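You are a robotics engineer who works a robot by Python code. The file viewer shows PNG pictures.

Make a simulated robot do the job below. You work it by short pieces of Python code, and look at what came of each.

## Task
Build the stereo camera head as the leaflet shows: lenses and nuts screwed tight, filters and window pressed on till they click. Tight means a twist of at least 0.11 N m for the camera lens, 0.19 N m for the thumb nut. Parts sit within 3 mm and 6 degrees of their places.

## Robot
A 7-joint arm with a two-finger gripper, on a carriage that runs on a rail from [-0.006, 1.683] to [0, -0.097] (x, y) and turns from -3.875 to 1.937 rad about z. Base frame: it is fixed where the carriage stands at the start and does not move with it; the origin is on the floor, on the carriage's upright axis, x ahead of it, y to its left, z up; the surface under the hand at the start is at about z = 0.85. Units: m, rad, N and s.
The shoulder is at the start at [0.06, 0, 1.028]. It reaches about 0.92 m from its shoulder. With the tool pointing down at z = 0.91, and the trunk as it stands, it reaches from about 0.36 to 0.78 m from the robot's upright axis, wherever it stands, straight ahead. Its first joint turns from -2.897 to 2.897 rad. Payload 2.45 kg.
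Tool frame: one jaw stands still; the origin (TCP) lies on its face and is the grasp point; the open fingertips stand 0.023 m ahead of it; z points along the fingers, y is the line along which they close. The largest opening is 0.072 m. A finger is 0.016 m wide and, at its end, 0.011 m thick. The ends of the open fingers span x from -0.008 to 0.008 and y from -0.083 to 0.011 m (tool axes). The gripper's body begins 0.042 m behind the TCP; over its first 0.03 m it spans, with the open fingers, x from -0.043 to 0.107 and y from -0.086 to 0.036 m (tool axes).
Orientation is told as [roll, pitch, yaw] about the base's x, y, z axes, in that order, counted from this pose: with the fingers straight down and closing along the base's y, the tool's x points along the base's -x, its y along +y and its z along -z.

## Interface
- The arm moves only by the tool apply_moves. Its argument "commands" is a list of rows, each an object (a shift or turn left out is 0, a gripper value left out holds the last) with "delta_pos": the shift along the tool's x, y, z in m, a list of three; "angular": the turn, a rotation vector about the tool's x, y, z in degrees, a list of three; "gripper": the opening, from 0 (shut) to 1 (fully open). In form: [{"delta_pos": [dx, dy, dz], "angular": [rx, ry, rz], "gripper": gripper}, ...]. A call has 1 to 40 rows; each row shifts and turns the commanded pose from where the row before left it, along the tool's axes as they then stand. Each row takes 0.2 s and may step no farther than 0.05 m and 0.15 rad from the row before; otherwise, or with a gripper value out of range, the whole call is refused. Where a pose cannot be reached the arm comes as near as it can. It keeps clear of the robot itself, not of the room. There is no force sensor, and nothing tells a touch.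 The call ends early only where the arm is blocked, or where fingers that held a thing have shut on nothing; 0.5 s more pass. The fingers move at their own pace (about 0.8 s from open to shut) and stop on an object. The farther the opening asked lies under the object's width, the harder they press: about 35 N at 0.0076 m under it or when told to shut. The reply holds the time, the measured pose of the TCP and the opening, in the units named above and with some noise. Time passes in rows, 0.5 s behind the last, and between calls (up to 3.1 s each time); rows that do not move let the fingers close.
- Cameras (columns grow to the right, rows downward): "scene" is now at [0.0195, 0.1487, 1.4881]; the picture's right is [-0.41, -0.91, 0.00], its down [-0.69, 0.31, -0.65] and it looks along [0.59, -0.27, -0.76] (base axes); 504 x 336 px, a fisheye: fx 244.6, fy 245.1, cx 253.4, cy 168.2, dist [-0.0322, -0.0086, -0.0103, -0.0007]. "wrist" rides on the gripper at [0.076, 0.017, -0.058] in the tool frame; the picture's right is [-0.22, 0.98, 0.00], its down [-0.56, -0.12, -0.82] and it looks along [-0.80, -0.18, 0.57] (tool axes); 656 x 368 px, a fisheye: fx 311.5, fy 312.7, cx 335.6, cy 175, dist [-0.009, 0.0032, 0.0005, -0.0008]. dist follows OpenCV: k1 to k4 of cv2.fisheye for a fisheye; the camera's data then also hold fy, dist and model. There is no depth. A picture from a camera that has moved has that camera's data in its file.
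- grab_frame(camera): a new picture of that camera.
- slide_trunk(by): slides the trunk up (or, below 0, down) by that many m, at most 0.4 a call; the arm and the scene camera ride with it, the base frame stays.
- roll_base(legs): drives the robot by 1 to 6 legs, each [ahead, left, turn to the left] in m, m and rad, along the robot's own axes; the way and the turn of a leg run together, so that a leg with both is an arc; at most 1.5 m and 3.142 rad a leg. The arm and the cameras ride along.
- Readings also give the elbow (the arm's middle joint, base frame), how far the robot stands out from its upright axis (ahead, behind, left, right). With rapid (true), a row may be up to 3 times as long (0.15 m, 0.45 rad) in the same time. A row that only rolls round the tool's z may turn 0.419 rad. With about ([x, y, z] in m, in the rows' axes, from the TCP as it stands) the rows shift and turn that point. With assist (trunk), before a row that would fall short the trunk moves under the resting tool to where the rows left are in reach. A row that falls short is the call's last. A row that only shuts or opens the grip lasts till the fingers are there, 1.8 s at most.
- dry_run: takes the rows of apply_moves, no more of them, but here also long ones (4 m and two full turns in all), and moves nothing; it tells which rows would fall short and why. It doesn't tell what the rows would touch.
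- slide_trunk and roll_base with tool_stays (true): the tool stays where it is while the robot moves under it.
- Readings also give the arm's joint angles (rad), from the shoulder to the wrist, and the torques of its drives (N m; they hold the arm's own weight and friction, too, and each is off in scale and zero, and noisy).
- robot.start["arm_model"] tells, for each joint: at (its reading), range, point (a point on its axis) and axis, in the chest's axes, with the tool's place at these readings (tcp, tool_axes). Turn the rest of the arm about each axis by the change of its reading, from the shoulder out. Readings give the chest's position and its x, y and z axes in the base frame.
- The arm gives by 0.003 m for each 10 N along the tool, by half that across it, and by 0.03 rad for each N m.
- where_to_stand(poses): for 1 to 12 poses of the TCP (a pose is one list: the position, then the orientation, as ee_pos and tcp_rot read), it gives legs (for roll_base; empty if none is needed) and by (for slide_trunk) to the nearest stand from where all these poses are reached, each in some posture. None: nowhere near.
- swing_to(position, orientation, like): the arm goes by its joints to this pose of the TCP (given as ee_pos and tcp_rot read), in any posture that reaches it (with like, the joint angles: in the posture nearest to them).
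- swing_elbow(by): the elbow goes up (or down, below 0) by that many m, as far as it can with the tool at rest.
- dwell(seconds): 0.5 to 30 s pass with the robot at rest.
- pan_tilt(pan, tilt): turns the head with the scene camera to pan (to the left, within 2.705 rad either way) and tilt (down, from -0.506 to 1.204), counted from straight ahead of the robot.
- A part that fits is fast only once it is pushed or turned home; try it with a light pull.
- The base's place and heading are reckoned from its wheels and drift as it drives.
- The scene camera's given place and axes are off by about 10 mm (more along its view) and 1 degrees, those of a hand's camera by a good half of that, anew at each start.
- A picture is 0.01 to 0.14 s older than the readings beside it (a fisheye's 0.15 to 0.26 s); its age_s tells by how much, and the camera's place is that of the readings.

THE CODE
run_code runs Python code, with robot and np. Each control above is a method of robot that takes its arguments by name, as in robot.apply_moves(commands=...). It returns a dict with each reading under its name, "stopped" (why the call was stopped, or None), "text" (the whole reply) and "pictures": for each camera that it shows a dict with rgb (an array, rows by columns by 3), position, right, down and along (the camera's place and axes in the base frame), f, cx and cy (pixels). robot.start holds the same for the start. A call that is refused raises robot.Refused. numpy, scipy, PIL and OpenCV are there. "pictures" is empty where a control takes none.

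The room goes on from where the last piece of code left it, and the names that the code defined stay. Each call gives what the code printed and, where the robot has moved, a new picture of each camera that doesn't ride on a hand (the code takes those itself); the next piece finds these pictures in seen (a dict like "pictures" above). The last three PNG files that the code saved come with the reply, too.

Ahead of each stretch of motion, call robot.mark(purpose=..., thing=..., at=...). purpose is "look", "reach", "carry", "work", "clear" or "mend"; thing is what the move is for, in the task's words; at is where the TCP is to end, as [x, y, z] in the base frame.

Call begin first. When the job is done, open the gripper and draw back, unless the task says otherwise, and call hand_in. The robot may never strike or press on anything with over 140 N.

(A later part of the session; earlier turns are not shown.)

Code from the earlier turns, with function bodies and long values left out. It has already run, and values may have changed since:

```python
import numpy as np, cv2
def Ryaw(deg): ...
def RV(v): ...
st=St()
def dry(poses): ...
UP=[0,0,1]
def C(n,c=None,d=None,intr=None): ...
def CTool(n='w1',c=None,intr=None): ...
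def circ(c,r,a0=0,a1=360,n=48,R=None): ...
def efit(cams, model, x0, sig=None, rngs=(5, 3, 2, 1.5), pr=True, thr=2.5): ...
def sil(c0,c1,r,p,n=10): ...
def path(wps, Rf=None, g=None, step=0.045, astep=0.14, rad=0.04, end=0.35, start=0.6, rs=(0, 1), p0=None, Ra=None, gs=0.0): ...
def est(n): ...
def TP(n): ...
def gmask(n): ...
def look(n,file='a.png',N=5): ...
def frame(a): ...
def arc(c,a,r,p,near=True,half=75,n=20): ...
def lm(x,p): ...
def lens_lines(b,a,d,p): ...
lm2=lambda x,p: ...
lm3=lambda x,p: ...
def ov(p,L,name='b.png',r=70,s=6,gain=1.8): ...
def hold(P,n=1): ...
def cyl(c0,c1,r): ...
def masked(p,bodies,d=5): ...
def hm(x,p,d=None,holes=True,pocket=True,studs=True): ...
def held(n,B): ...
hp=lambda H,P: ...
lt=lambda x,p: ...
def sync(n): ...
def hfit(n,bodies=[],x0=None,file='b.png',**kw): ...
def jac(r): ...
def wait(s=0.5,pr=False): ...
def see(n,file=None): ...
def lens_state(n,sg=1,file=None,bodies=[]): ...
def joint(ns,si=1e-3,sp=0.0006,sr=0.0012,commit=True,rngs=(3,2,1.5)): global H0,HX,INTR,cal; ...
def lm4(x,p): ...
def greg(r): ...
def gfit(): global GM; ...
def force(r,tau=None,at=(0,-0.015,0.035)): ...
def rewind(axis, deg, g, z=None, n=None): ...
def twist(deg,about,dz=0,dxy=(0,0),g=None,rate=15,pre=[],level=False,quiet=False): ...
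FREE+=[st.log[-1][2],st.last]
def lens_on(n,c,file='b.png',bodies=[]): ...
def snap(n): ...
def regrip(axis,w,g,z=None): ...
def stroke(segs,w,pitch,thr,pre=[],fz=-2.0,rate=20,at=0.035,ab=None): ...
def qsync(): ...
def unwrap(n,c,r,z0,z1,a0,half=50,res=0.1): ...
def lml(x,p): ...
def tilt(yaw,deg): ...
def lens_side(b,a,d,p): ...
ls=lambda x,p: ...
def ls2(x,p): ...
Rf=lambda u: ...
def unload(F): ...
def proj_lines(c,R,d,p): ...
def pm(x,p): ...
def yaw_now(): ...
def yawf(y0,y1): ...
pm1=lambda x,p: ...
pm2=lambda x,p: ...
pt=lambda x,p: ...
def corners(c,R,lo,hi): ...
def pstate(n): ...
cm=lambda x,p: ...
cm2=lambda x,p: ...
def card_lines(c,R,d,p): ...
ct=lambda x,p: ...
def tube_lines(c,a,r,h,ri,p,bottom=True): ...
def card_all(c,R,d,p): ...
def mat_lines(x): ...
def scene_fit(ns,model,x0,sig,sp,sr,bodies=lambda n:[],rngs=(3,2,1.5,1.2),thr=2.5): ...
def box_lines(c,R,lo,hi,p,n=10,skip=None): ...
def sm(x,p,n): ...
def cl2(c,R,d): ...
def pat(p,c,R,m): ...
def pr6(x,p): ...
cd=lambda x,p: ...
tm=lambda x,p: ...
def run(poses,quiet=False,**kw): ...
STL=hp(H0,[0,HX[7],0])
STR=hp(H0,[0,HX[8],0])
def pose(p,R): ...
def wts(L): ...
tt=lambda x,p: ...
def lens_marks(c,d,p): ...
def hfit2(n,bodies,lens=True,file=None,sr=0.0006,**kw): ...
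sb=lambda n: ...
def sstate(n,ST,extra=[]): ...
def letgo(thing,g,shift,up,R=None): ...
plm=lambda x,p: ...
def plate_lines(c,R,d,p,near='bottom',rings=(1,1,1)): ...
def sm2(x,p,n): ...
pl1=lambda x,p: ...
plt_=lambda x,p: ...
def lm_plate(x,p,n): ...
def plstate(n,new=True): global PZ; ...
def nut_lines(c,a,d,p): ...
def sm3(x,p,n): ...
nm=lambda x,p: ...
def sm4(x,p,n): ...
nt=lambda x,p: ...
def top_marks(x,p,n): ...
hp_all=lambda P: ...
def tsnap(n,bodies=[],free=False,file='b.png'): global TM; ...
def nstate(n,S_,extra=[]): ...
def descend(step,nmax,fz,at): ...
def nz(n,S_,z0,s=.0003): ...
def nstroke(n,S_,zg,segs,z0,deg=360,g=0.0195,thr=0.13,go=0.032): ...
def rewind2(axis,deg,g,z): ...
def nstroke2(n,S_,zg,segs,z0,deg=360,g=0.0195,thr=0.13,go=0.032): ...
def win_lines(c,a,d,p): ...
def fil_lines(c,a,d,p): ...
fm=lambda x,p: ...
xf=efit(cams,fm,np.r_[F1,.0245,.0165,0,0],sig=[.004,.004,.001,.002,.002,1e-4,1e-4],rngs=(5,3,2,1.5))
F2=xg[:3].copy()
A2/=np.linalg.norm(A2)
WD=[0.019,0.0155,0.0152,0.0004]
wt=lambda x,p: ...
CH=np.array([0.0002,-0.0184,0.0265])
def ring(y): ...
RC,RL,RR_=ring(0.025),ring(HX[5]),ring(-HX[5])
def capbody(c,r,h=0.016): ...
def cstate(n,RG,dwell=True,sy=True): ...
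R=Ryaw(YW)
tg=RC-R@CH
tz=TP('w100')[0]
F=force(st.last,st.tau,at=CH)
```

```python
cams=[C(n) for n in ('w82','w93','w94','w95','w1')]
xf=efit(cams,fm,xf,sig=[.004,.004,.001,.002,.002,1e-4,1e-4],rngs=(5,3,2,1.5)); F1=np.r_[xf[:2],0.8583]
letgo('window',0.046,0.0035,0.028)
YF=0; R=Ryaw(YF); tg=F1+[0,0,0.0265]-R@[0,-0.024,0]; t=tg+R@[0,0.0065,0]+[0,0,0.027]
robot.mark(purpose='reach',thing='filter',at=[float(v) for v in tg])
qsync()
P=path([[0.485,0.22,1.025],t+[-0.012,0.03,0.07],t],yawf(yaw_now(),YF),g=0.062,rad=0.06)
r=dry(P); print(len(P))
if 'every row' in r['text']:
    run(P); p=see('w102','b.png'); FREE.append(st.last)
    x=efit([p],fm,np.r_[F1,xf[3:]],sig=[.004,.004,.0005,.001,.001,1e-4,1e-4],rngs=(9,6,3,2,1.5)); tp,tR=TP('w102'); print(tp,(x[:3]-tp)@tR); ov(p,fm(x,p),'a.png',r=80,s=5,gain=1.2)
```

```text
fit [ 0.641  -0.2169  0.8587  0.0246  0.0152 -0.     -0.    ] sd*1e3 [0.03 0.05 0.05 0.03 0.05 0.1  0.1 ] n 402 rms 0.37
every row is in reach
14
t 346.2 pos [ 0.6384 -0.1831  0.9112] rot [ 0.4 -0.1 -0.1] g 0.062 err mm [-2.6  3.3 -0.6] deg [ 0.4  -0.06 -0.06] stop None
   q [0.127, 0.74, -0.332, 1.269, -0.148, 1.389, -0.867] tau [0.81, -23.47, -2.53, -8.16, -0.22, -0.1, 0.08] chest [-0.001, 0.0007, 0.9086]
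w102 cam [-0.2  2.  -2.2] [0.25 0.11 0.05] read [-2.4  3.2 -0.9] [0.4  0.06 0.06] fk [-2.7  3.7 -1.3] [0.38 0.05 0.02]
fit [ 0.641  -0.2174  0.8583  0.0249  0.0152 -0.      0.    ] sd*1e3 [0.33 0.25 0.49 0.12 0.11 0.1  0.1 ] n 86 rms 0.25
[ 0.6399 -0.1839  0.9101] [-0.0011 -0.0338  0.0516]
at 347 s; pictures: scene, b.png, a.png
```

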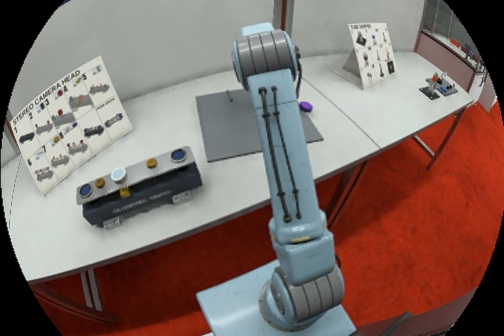

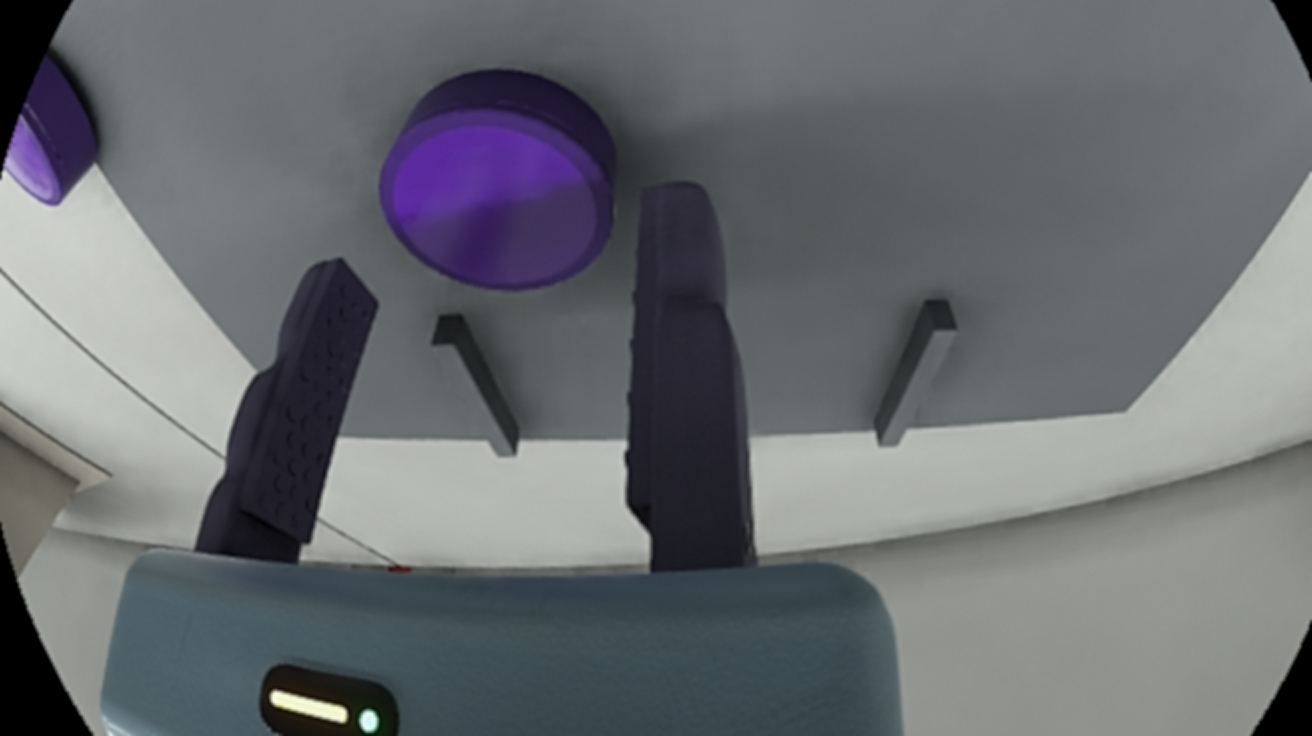

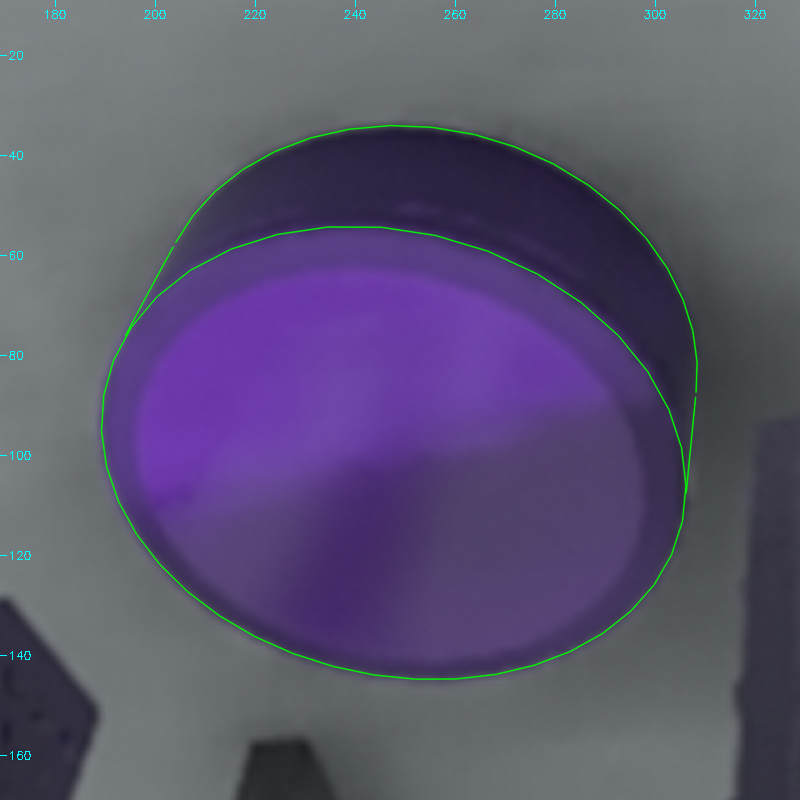

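```python
FD=[0.0249,0.0153,0.0212,0.0004]
def fil_lines(c,a,d,p):
    r,h,rg,hg=d; c=np.array(c,float); a=np.array(a,float); a/=np.linalg.norm(a); Fm=frame(a)
    return sil(c,c+a*h,r,p,10)+[circ(c+a*h,r,n=60,R=Fm),arc(c,a,r,p,n=30)]+([circ(c+a*(h+hg),rg,n=50,R=Fm)] if rg else [])
y=efit([p],lambda x,p:fil_lines(x[:3],UP,x[3:],p),np.r_[x[:3],FD],sig=[.002,.002,.00005,.001,.001,.001,.0005],rngs=(3,2,1.5)); FD=list(y[3:]); F1=y[:3].copy()
fw=lambda x,p:fil_lines(x[:3],UP,FD,p); ft=lambda x,p:fil_lines(x[:3],[x[3],x[4],-1],FD,p)
sync('w102'); R=Ryaw(YF)
t=np.r_[F1[:2],0.8583+0.0267]-R@[0,-0.0292,0]; a=st.p.copy(); t1=t-0.2*(t-a)*[1,1,0]
run([(t1+[0,0,0.016],R,None),(t1+[0,0,0.005],R,None),(t1,R,None)])
p=see('w103','b.png'); x=efit([p],fw,F1,sig=[.004,.004,.003],rngs=(9,6,3,2,1.5)); tp,tR=TP('w103'); print(tp,(x-tp)@tR); ov(p,fw(x,p),'a.png',r=90,s=4,gain=1.2); print(force(st.last,st.tau))
```

```text
fit [ 0.641  -0.2175  0.8583  0.0249  0.0151  0.0216  0.0007] sd*1e3 [0.06 0.05 0.05 0.03 0.08 0.03 0.05] n 167 rms 0.21
t 347.7 pos [ 0.6401 -0.1887  0.8852] rot [-0.1 -0.2 -0.3] g 0.062 err mm [-0.7 -1.3  0.2] deg [-0.12 -0.17 -0.34] stop None
   q [0.133, 0.764, -0.328, 1.299, -0.117, 1.312, -0.848] tau [0.03, -25.06, -2.94, -8.14, -0.18, -0.04, 0.09] chest [-0.0008, 0.0006, 0.9086]
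w103 cam [ 0.5 -1.6  1.1] [-0.18 -0.21 -0.26] read [-0.9 -1.3  0.4] [-0.23 -0.17 -0.34] fk [-1.7 -0.8  1.7] [-0.23 -0.24 -0.23]
fit [ 0.641  -0.2176  0.858 ] sd*1e3 [0.04 0.03 0.05] n 134 rms 0.25
[ 0.6407 -0.1889  0.8858] [-0.0004 -0.0287  0.0279]
[-0.37 -0.02  0.64 -0.01]
at 348 s; pictures: scene, b.png, a.png
```

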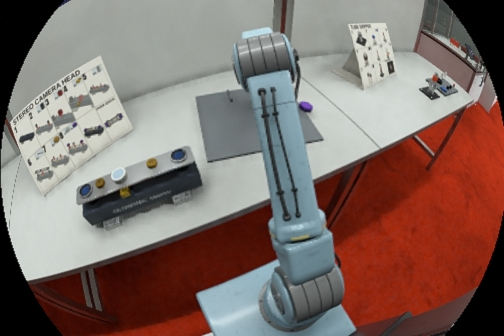

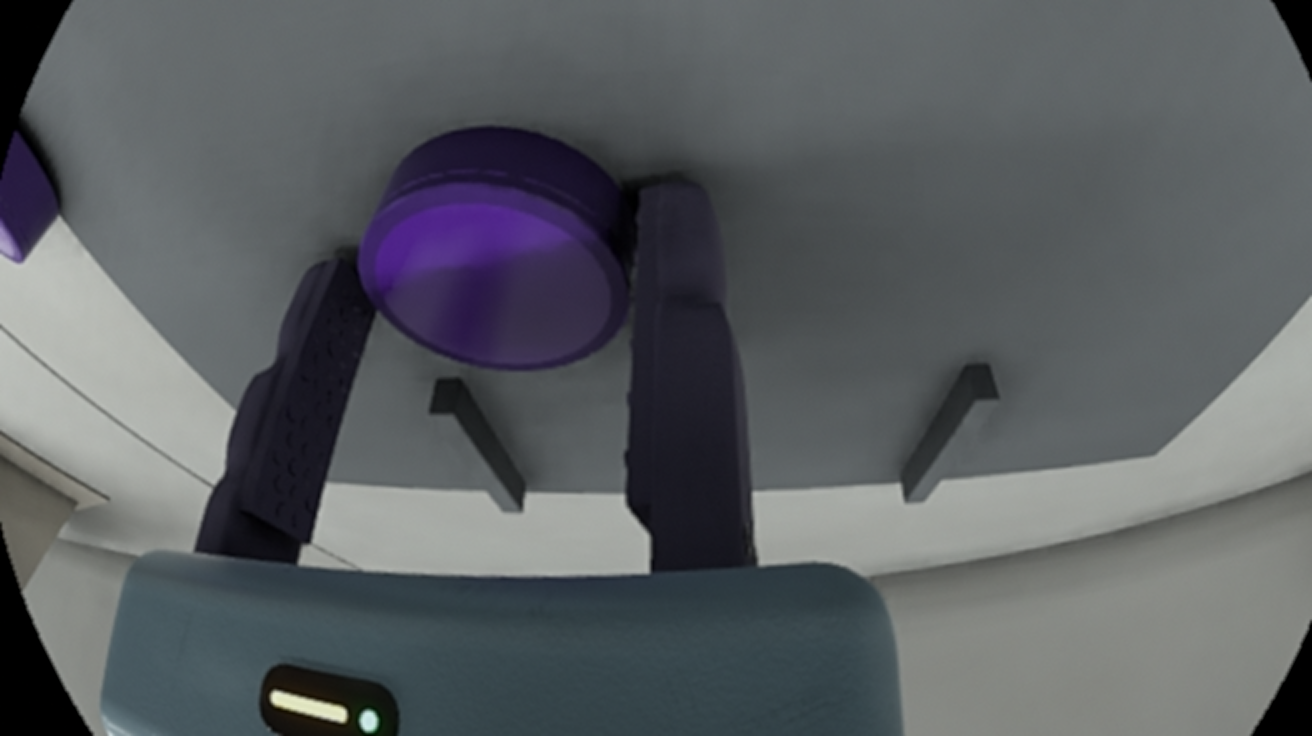

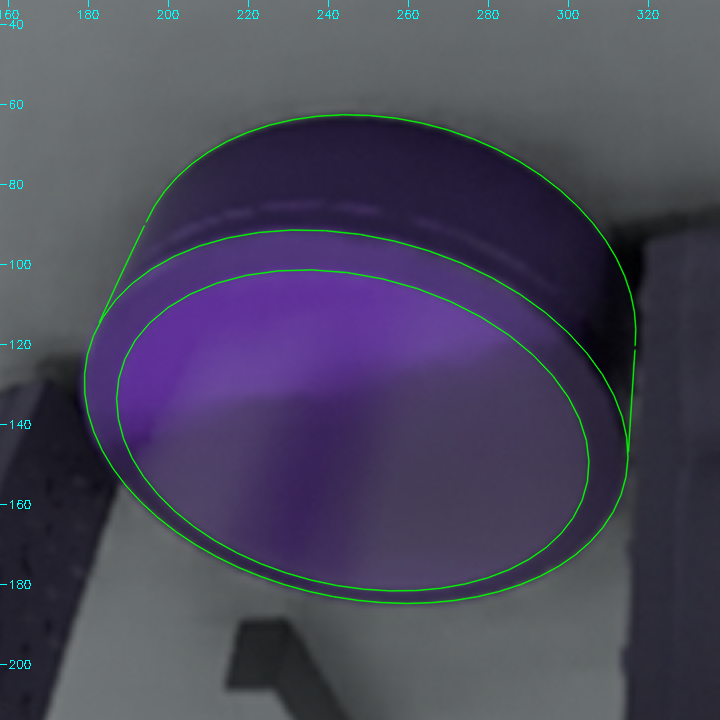

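```python
sync('w103'); t=st.p+R@[-0.0003,-0.0038,0.0006]
run([(t,R,0.056),(t,R,0.0)])
p=see('w104','b.png'); tp,tR=TP('w104'); pc=CTool('w104')
Z=efit([pc],ft,np.r_[0,-0.0245,0.027,0,0],sig=[.003,.003,.003,.003,.003],rngs=(6,4,3,2,1.5)); print(np.degrees(Z[3:]),held('w104',Z[:3])); ov(pc,ft(Z,pc),'a.png',r=90,s=4,gain=1.2)
Z2=efit([pc],ft,Z,sig=[.003,.003,.003,.05,.05],rngs=(3,2,1.5)); print(np.degrees(Z2[3:]))
print(force(st.last,st.tau))
```

```text
t 349.2 pos [ 0.6379 -0.1916  0.8844] rot [-0.1  0.2  0.1] g 0.0486 err mm [-3.1  1.1 -0.8] deg [-0.06  0.17  0.11] stop None
   q [0.141, 0.771, -0.325, 1.29, -0.126, 1.326, -0.864] tau [-0.14, -24.29, -3.16, -8.14, -0.1, -0.14, 0.06] chest [-0.0009, 0.0006, 0.9086]
w104 cam [-0.4 -0.7  0.4] [-0.07  0.16  0.25] read [-3.   1.1 -0.8] [-0.06  0.17  0.11] fk [-2.9  0.3 -0.2] [-0.04  0.3   0.13]
fit [-0.0007 -0.0245  0.0268  0.0091  0.001 ] sd*1e3 [0.07 0.05 0.07 1.29 1.52] n 111 rms 0.24
[0.5232 0.058 ] [ 0.6402 -0.2172  0.8583]
fit [-0.0008 -0.0245  0.0269  0.0119  0.0009] sd*1e3 [0.07 0.06 0.07 1.43 1.75] n 111 rms 0.22
[0.6815 0.0517]
[ 0.08 -0.2  -0.33  0.01]
at 350 s; pictures: scene, b.png, a.png
```

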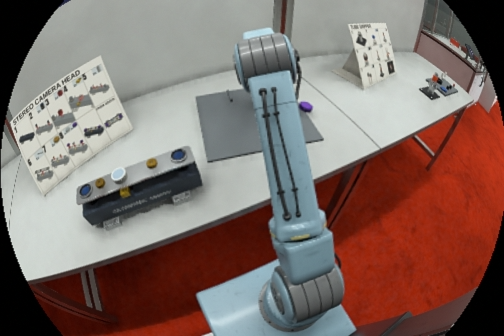

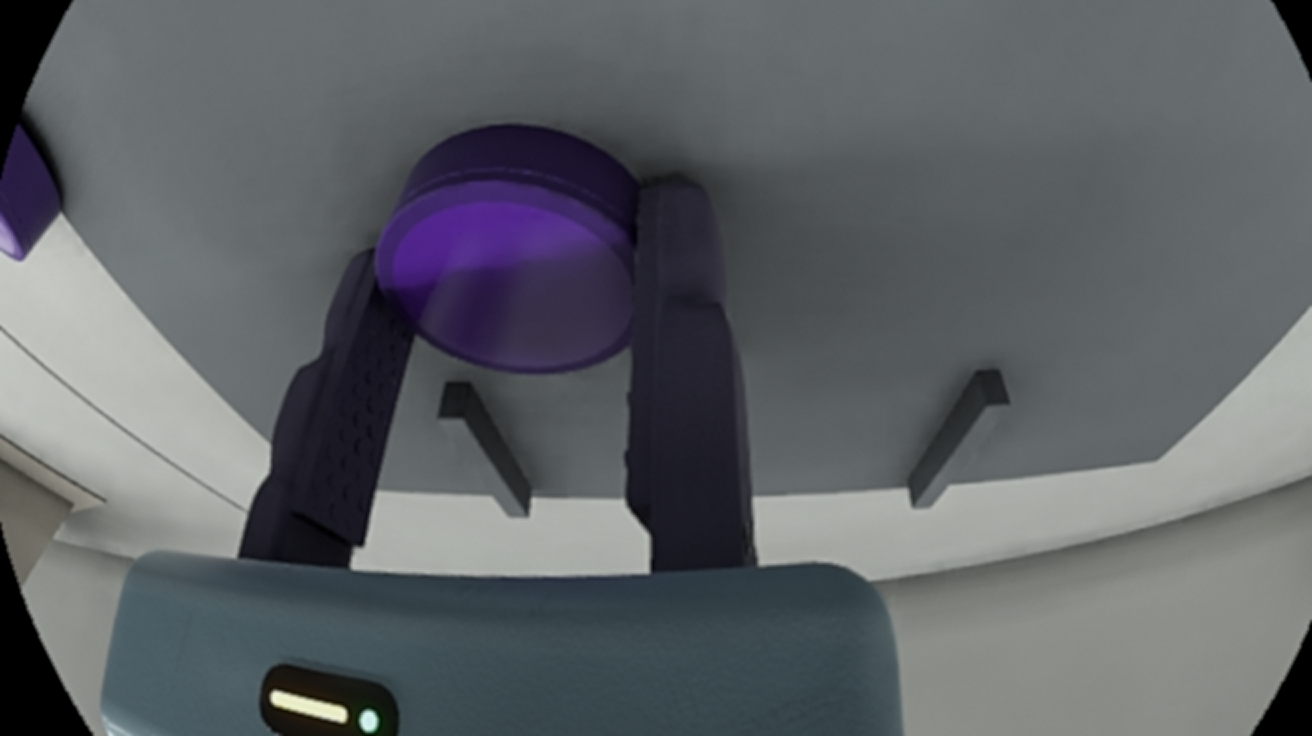

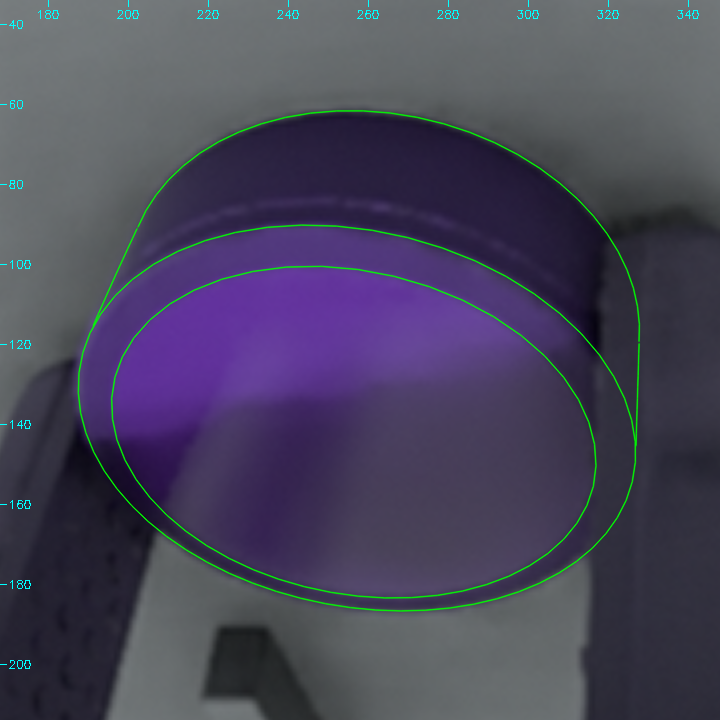

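```python
ye=dict(chan=[.7,.3,-1])
def ntop(x,p): c=np.array(x[:3]); return [(arc(c,UP,x[3],p,False,85,24),ye),circ(c,x[4],n=20)]+[(m,ye) for m in sil(c-[0,0,.009],c-[0,0,.001],x[5],p,8)]
NL=efit([C(n) for n in ('w96','w97','w98','w100','w91','w92')],ntop,np.r_[STL[:2],0.9691,.0119,.003,.012],sig=[.001]*6,rngs=(3,2,1.5))
NR=efit([C(n) for n in ('w85','w87','w89','w91','w92','w81','w100')],ntop,np.r_[STR[:2],0.9691,.0119,.003,.012],sig=[.001]*6,rngs=(3,2,1.5))
top_marks0=top_marks; WG=RC+[0,0,WD[1]+WD[3]]; FGs=[]
def top_marks(x,p,n):
    M=top_marks0(x,p,n)+ntop(NL,p)+ntop(NR,p)+[(circ(WG,WD[2],n=36),dict(chan=[-1,0,1]))]
    for c in FGs: M+=fil_lines(c,UP,FD[:2]+[0,0],p)
    return M
CH=np.array([-0.0006,-0.0245,0.0268]); CB=capbody(CH,0.025); cmodel=ft; CA=np.zeros(2)
def cstate(n,RG,dwell=True,sy=True):
    p=see(n) if dwell else look(n)
    tsnap(n,[held(n,CB)]); pc=CTool(n)
    Z=efit([pc],cmodel,np.r_[CH,CA],sig=[.001,.0003,.002,.03,.01],rngs=(5,3,2,1.5),pr=False)
    d=RG-held(n,CH); print('ring-cap',(1000*d).round(2),'by fit',(1000*(RG-held(n,Z[:3]))).round(2),'in hand',((Z[:3]-CH)*1000).round(1),np.degrees(Z[3:]).round(1),'world tilt',np.degrees((TP(n)[1]@np.r_[Z[3:],-1])[:2]).round(1),'F',force(st.last,st.tau,at=CH))
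    ov(pc,cmodel(Z,pc),'a.png',r=90,s=4,gain=1.4); cstate.Z=Z
    if sy: sync(n)
    return d
sync('w104'); R=Ryaw(10); tg=RR_-R@CH; t=tg+[0,0,0.0155]
robot.mark(purpose='carry',thing='filter',at=[float(v) for v in tg])
a=st.p.copy()
P=path([a+[-0.003,0.003,0.06],t+[0.05,-0.09,0.028],t+[0,0,0.024],t],R,rad=0.05)
r=dry(P); print(len(P))
if 'every row' in r['text']:
    run(P); d=cstate('w105',RR_); FREE.append(st.last)
```

```text
fit [0.4295 0.3262 0.9694 0.012  0.0032 0.012 ] sd*1e3 [0.02 0.01 0.02 0.02 0.01 0.02] n 284 rms 0.3
fit [0.4303 0.1879 0.9695 0.0118 0.003  0.0123] sd*1e3 [0.03 0.04 0.03 0.04 0.02 0.02] n 345 rms 0.31
every row is in reach
12
t 352.5 pos [0.425  0.1472 0.9978] rot [-0.2 -0.1  9.6] g 0.0486 err mm [-1.1  0.6  0.1] deg [-0.22 -0.1  -0.37] stop None
   q [-0.545, 0.138, -0.178, 1.948, -0.319, 1.244, -0.155] tau [0.52, -12.72, -0.64, -7.98, -0.24, -0.02, 0.06] chest [-0.001, 0.0006, 0.9086]
w105 cam [1.3 0.6 0.9] [-0.22 -0.06 -0.31] read [-0.9  0.4  0.4] [-0.22 -0.1  -0.37] fk [-1.5  1.5  0.4] [-0.21 -0.09 -0.38]
   w105 [ 0.59  0.05 -0.07] [ 0.   -0.03  0.  ] med 0.29 160 [ 0.2486 -0.1016  0.1871  2.1681]
ring-cap [ -0.93  -0.48 -16.22] by fit [ -1.03  -0.5  -16.16] in hand [-0.1  0.   0.1] [0.6 0.1] world tilt [-0.7  0.2] F [-0.18 -0.41  0.25 -0.04]
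at 353 s; pictures: scene, b.png, a.png
```

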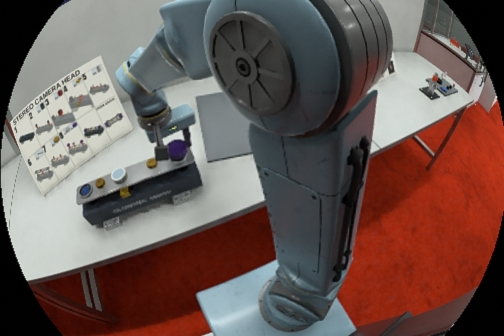

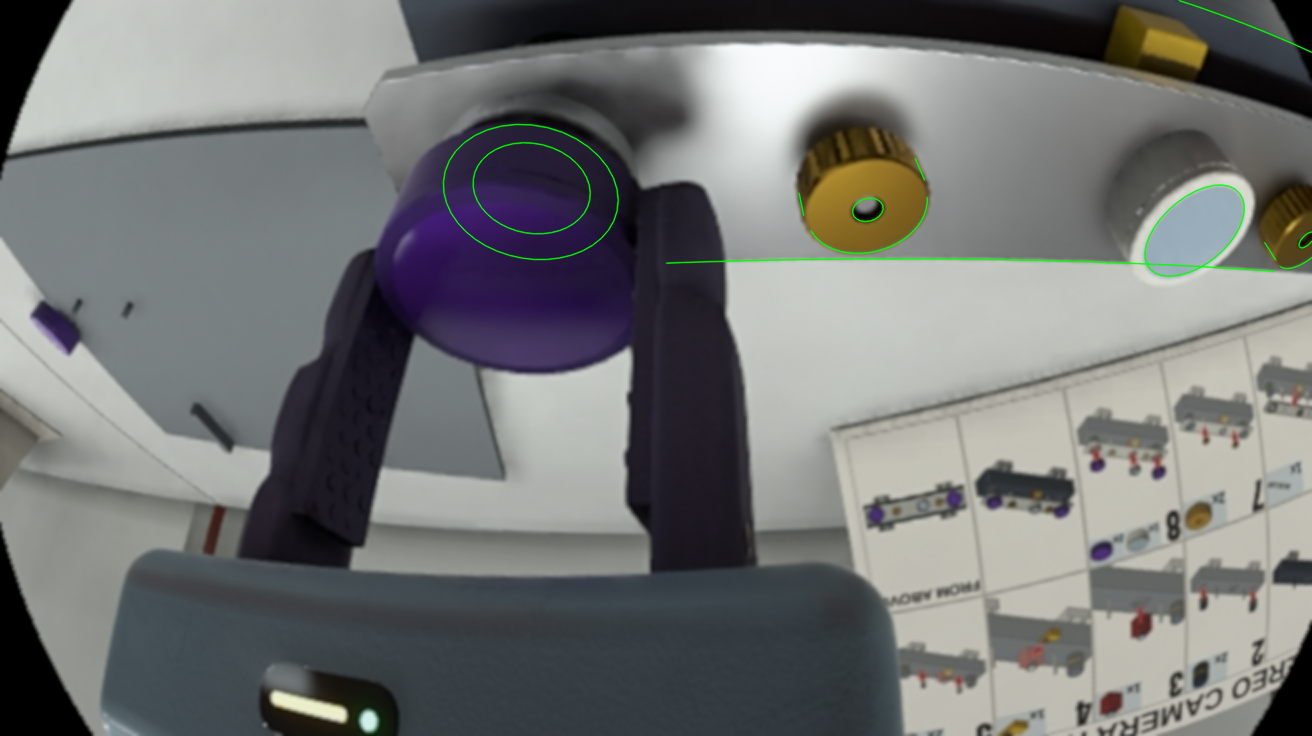

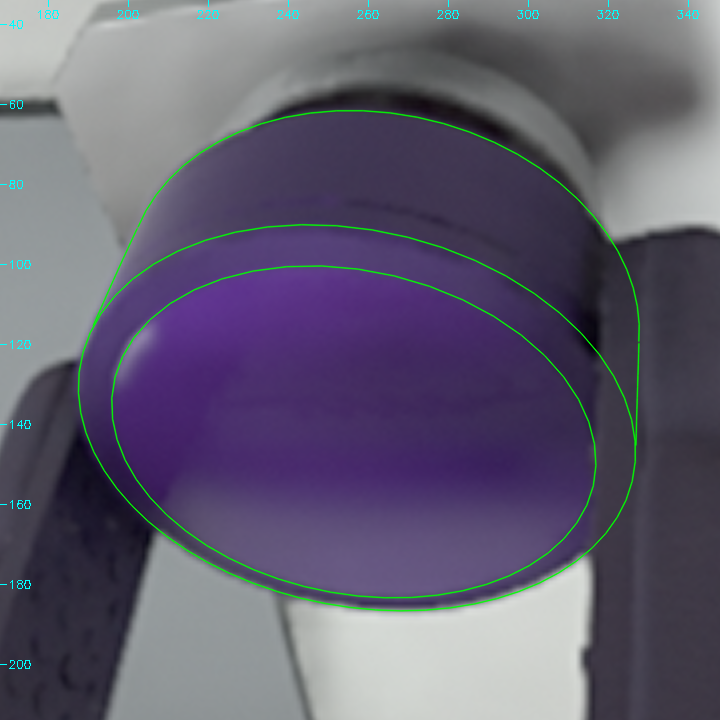

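```python
COVER='rlCR'
c=held('w105',CH)+np.r_[d[:2]*0.85,d[2]+0.0093]
run([(c-R@CH,R,None)],quiet=True); d=cstate('w106',RR_)
```

```text
w106 cam [-0.4 -0.   1.4] [ 0.34 -0.32  0.15] read [-0.8 -0.8 -1.2] [ 0.36 -0.4   0.03] fk [-1.9  0.3  0.2] [ 0.34 -0.3   0.02]
   w106 [ 0.92 -0.21 -0.55] [-0.07 -0.03  0.05] med 0.28 147 [ 0.2345 -0.1017  0.1803  1.6867]
ring-cap [-0.74  0.36 -9.04] by fit [-0.94  0.37 -8.91] in hand [-0.2 -0.   0.1] [0.7 0.1] world tilt [-1.  -0.3] F [ 0.04 -0.21 -0.4   0.  ]
at 354 s; pictures: scene, b.png, a.png
```

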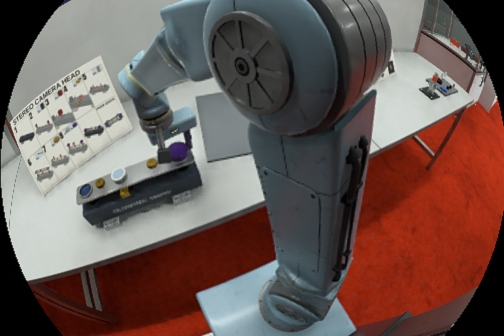

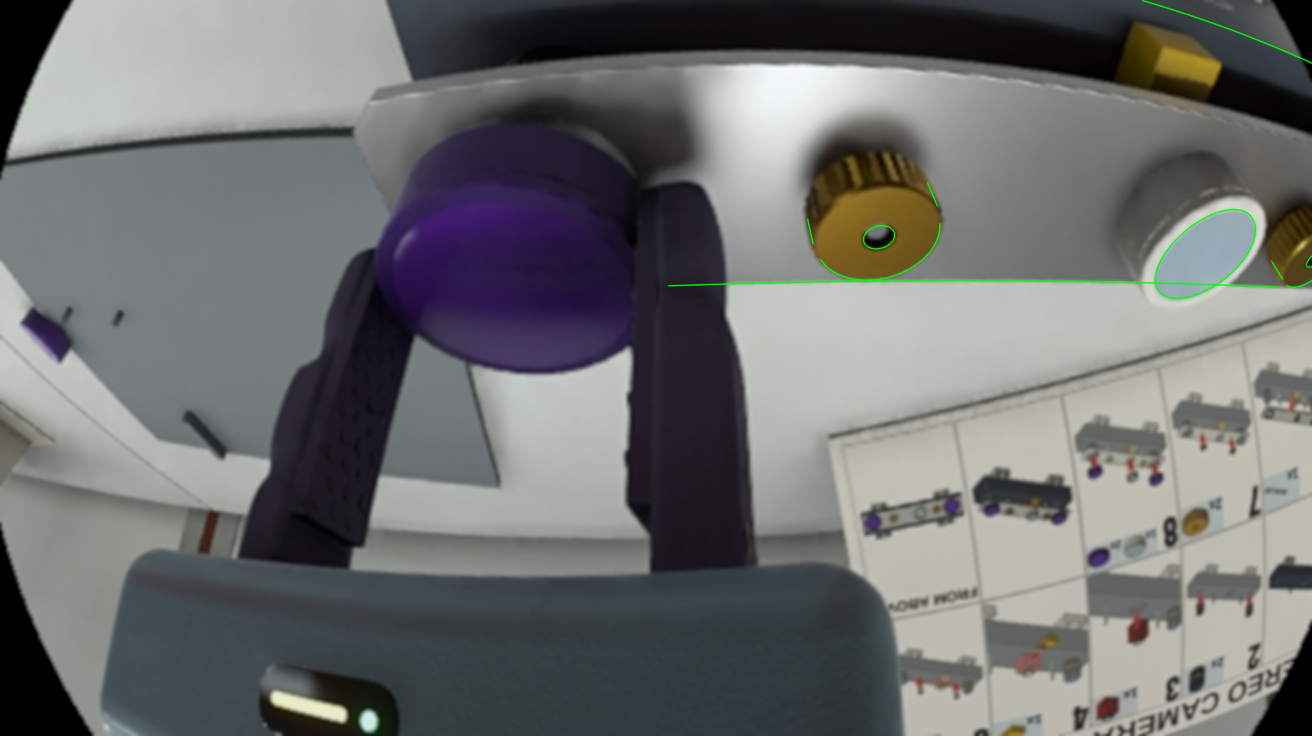

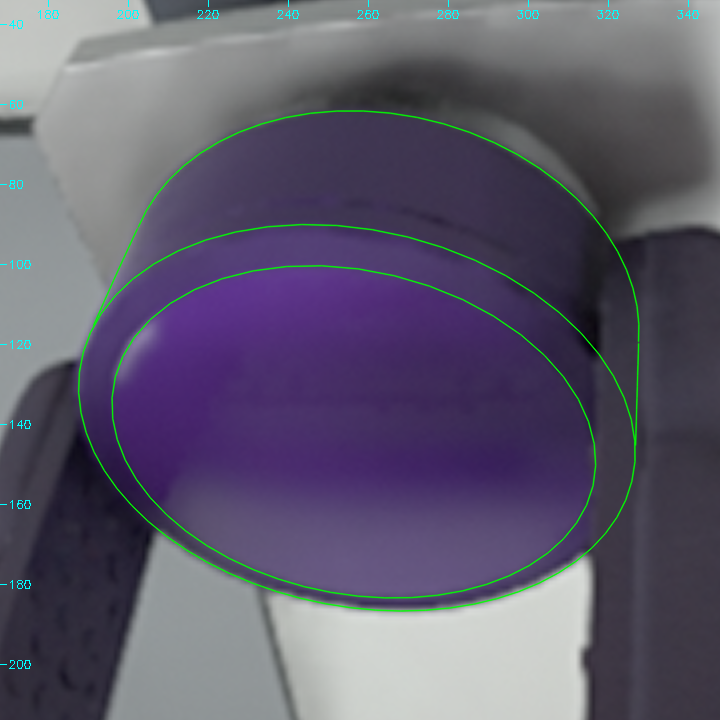

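```python
c=held('w106',CH)+np.r_[d[:2]*0.9,-0.0045]
run([(c-R@CH,R,None)],quiet=True); F=force(st.last,at=CH); print(F)
if F[2]>-3: descend(0.005,1,-3.0,CH)
d=cstate('w107',RR_,sy=False); print(st.p,TP('w107')[0])
```

```text
[ 0.22  0.34  0.21 -0.01]
[0.4259, 0.1476, 0.9828] 1.1 [ 0.06  0.26 -1.82  0.  ]
w107 cam [-0.   0.3  2.2] [-0.18  0.35  0.13] read [-0.4  1.2  1.1] [-0.05  0.28  0.08] fk [-1.3  1.7  2. ] [0.01 0.26 0.17]
   w107 [ 1.33 -0.01 -0.18] [-0.04 -0.03  0.03] med 0.29 143 [ 0.1981 -0.102   0.1665  2.2221]
ring-cap [-1.15 -0.53 -1.15] by fit [-1.23 -0.55 -1.11] in hand [-0.1  0.   0. ] [0.5 0.1] world tilt [-0.2  0.2] F [-0.2   0.07 -1.83  0.  ]
[0.4262 0.1465 0.9817] [0.4274 0.1472 0.9833]
at 356 s; pictures: scene, b.png, a.png
```

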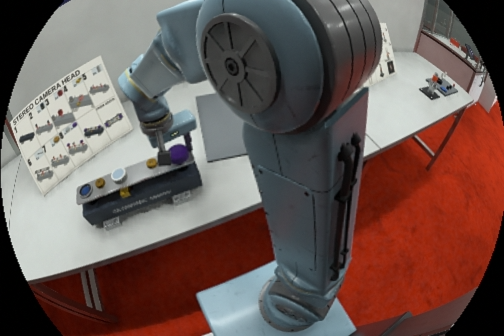

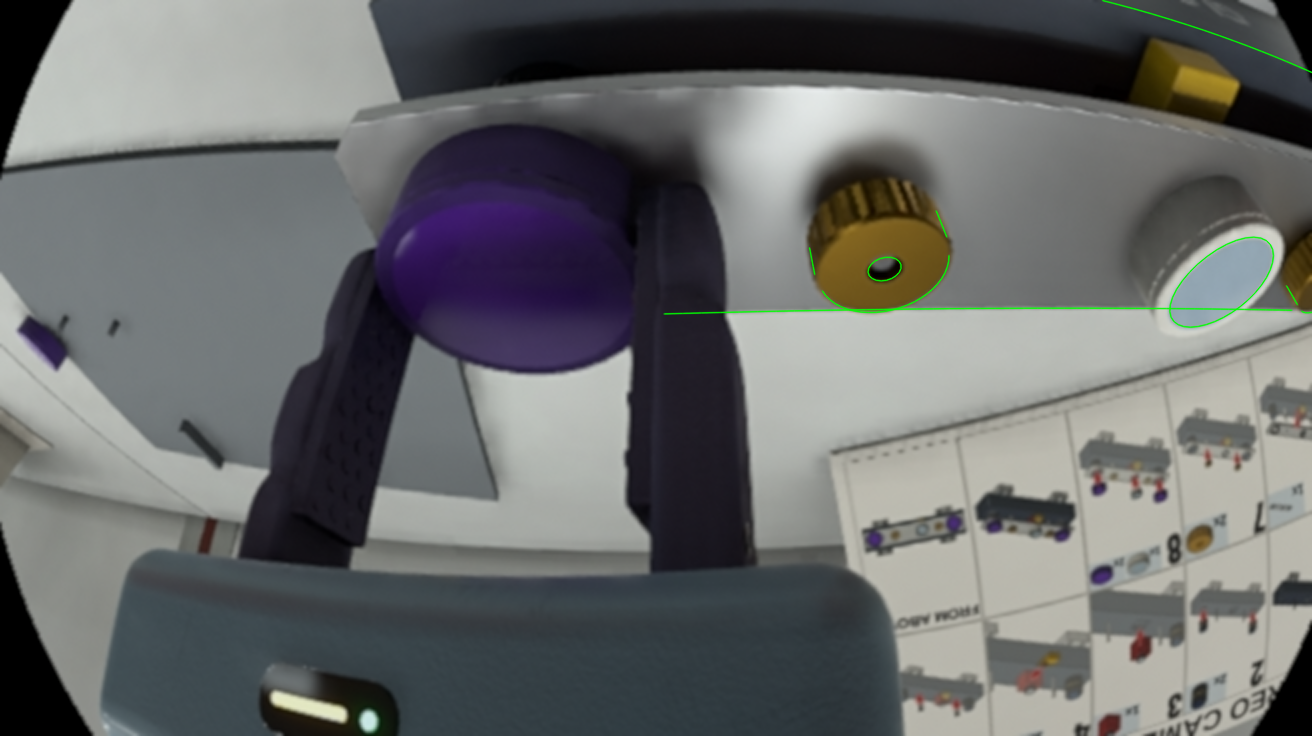

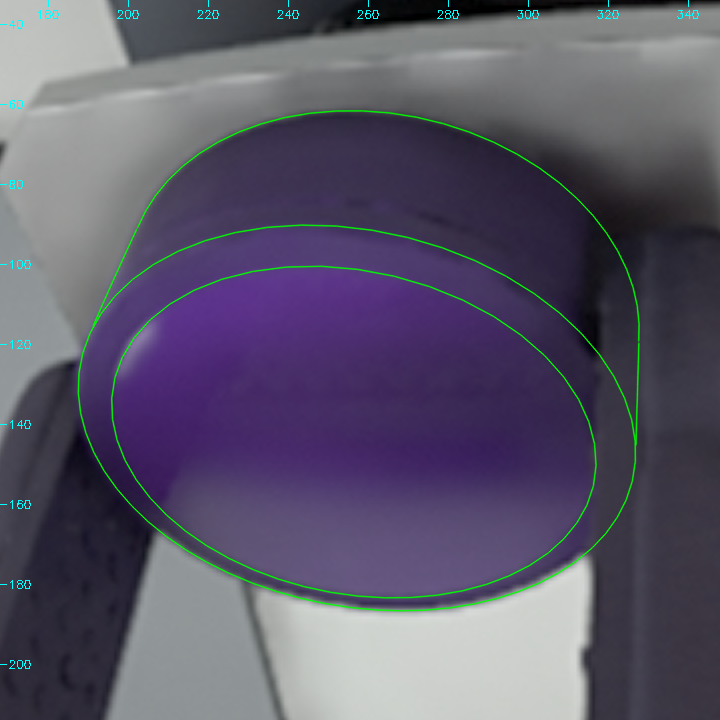

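```python
robot.mark(purpose='work',thing='filter',at=[float(v) for v in tg])
a=st.p.copy(); run([(a+[-0.0002,-0.0001,-0.005],R,None),(a+[-0.0002,-0.0001,-0.0098],R,None)],quiet=True)
d=cstate('w108',RR_,sy=False); print(st.p,TP('w108')[0])
```

```text
w108 cam [0.2 0.7 9.1] [-0.6  -0.14  0.2 ] read [-1.1  0.7 10.8] [-0.52 -0.03 -0.03] fk [-0.4  0.7 10.3] [-0.55 -0.13  0.1 ]
   w108 [ 1.32 -0.07 -0.04] [-0.07 -0.04  0.05] med 0.29 135 [ 0.1441 -0.1023  0.1476  2.2659]
ring-cap [-0.99 -0.18  0.26] by fit [-1.02 -0.21  0.12] in hand [-0.   0.  -0.1] [ 0.1 -0.2] world tilt [-0.2  0.4] F [  1.72  -0.44 -22.56   0.01]
[0.426  0.1464 0.9719] [0.427  0.147  0.9817]
at 357 s; pictures: scene, b.png, a.png
```

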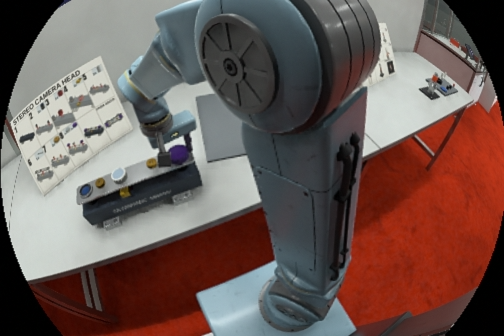

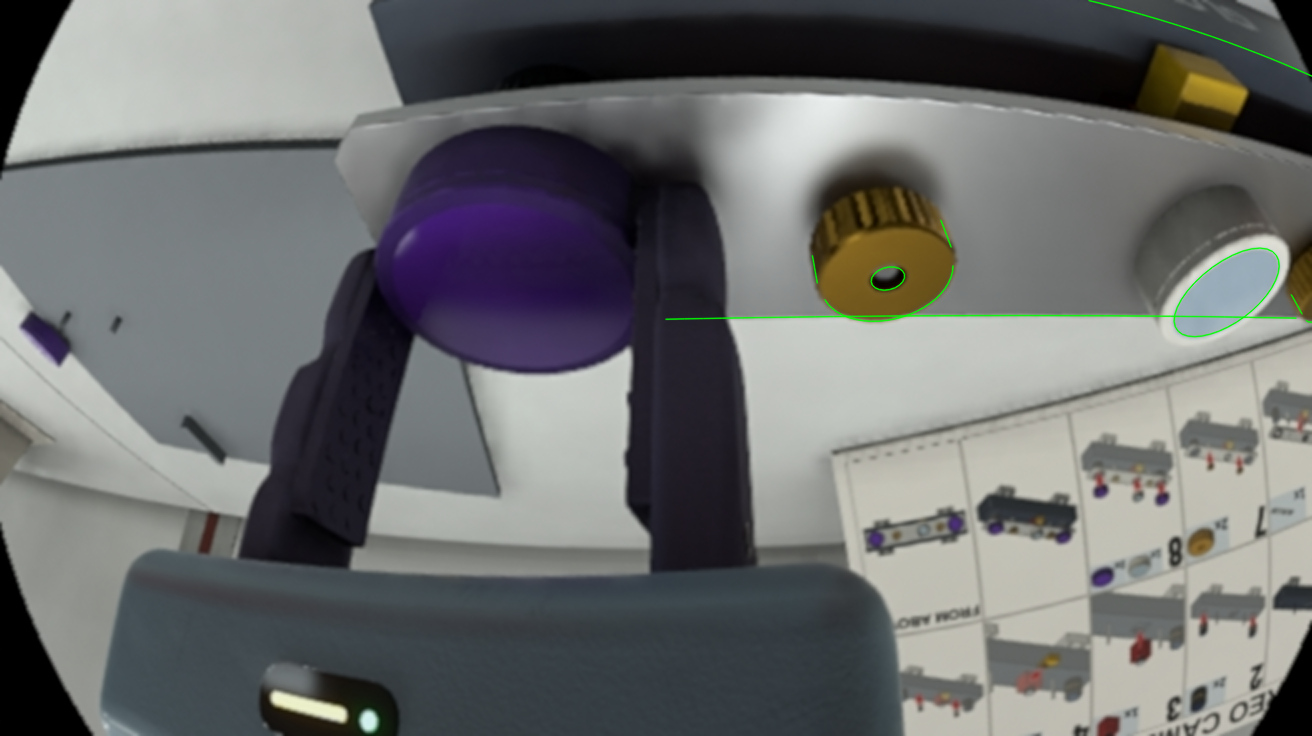

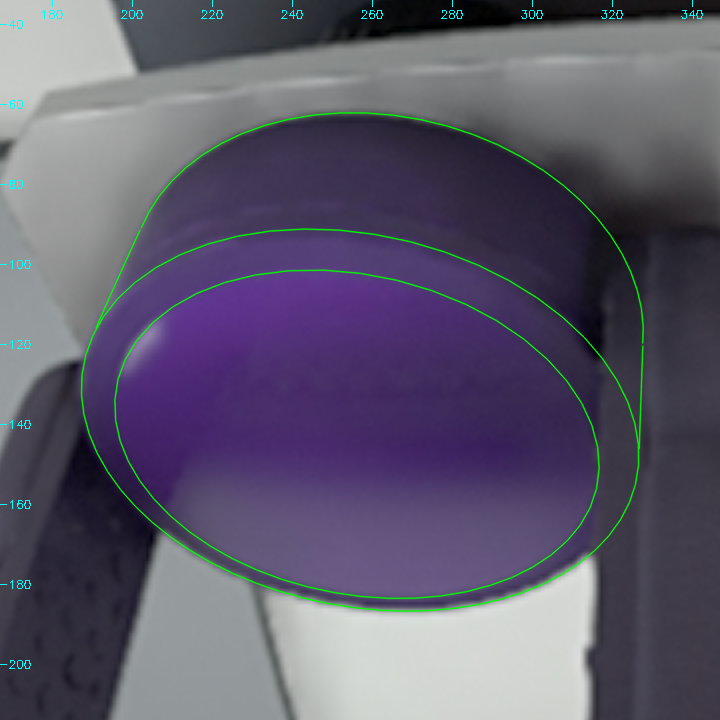

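```python
run([(st.p+[0,0,0.0108],R,None)],quiet=True); d=cstate('w109',RR_,sy=False); print(st.p,TP('w109')[0])
```

```text
w109 cam [ 0.1  0.3 -0.2] [-0.26  0.24  0.19] read [-1.   0.6  0.1] [-0.35  0.34  0.14] fk [-0.7  1.3 -0.6] [-0.27  0.19  0.06]
   w109 [ 1.46  0.01 -0.94] [-0.09 -0.04  0.04] med 0.32 139 [ 0.1466 -0.1023  0.1492  2.1351]
ring-cap [-0.95 -0.12  0.33] by fit [-1.01 -0.2   0.19] in hand [-0.1  0.1 -0.1] [ 0.4 -0.2] world tilt [-0.1  0.1] F [-0.17  0.77  2.78  0.01]
[0.426  0.1464 0.9827] [0.4271 0.1469 0.9817]
at 358 s; pictures: scene, b.png, a.png
```

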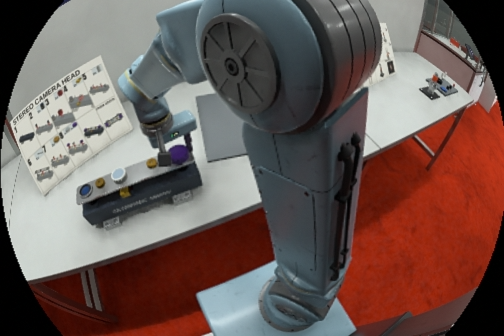

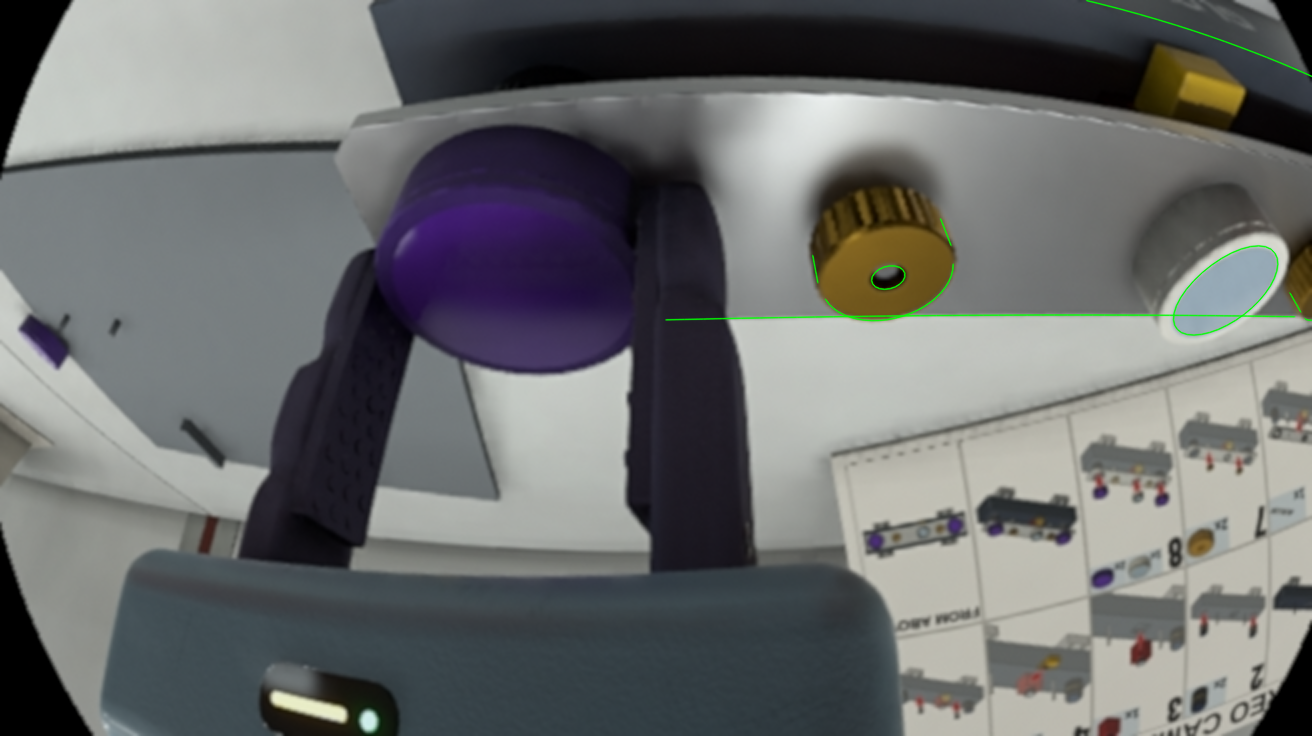

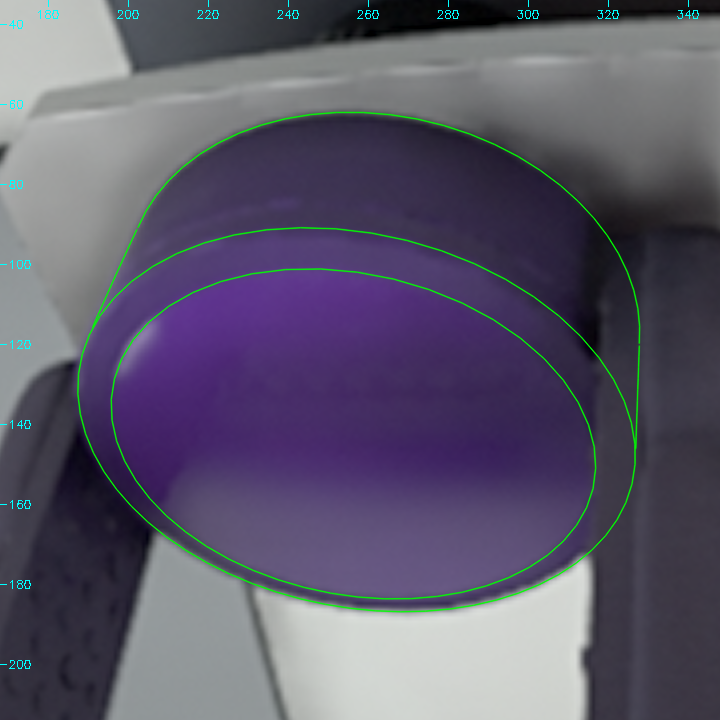

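```python
FGs=[RR_+[0.0004,0.0001,0]]
fa=lambda x,p:fil_lines(x[:3],[x[3],x[4],1],FD[:2]+[0,0],p)
xg=efit([C(n) for n in ('w82','w83','w1','w9','w7','w4','w102')],fa,np.r_[F2,A2[:2]/A2[2]],sig=[.004,.004,.004,.1,.1],rngs=(4,3,2,1.5))
F2=xg[:3].copy(); A2=np.r_[xg[3:5],1]; A2/=np.linalg.norm(A2); az=np.degrees(np.arctan2(A2[1],A2[0])); print(np.degrees(np.arccos(A2[2])),az)
def lean(A,yw):
    k=np.cross([0,0,1],A); return RV(k/np.linalg.norm(k)*np.arccos(A[2]))@Ryaw(yw)
letgo('filter',0.058,0.0035,0.028)
R=lean(A2,az); tg=F2-R@[0,-0.0245,0.027]; t=F2-R@[0,-0.031,0.054]
robot.mark(purpose='reach',thing='filter',at=[float(v) for v in tg])
qsync()
P=path([[0.455,0.05,1.022],t+A2*0.07+[-0.005,0.02,0],t],R,g=0.062,rad=0.06,astep=0.2,rs=(0,0.92))
r=dry(P); print(len(P))
if 'every row' in r['text']:
    run(P,rapid=True); p=see('w110','b.png'); FREE.append(st.last)
    fa=lambda x,p:fil_lines(x[:3],[x[3],x[4],1],FD,p)
    x=efit([p],lambda x,p:fil_lines(x[:3],[x[3],x[4],1],FD[:2]+[0,0],p),xg,sig=[.004,.004,.004,.02,.02],rngs=(9,6,3)); x=efit([p],fa,x,sig=[.004,.004,.004,.05,.05],rngs=(3,2,1.5))
    tp,tR=TP('w110'); print(tp,(x[:3]-tp)@tR,np.degrees((np.r_[x[3:],1]@tR)[:2])); ov(p,fa(x,p),'a.png',r=80,s=5,gain=1.2)
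```

```text
fit [ 0.5693 -0.3388  0.8572 -0.0464 -0.2446] sd*1e3 [0.05 0.03 0.03 1.24 1.35] n 654 rms 0.4
13.978982897025988 -100.73851671423964
every row is in reach
15
t 362.8 pos [ 0.5956 -0.3554  0.9092] rot [   0.1   13.8 -100.8] g 0.0623 err mm [-1.7  2.  -0.4] deg [-0.24 -0.07 -0.13] stop None
   q [0.391, 0.948, -0.632, 0.963, 0.112, 1.843, 0.244] tau [-0.27, -26.81, -4.71, -7.14, 0.11, 0.27, 0.12] chest [0.0005, -0.0006, 0.9087]
w110 cam [-0.3  1.4 -0.1] [-0.37 -0.05 -0.04] read [-1.7  2.1 -0. ] [-0.24 -0.07 -0.01] fk [-1.6  1.3  0.5] [-0.35 -0.1  -0.07]
fit [ 0.5695 -0.3396  0.8562 -0.0496 -0.2404] sd*1e3 [0.07 0.04 0.11 2.77 2.6 ] n 106 rms 0.41
fit [ 0.5695 -0.3396  0.8563 -0.045  -0.2426] sd*1e3 [0.06 0.04 0.1  2.16 2.12] n 149 rms 0.29
[ 0.5964 -0.3558  0.9095] [-0.002  -0.0296  0.0542] [-0.1892  0.1784]
at 363 s; pictures: scene, b.png, a.png
```

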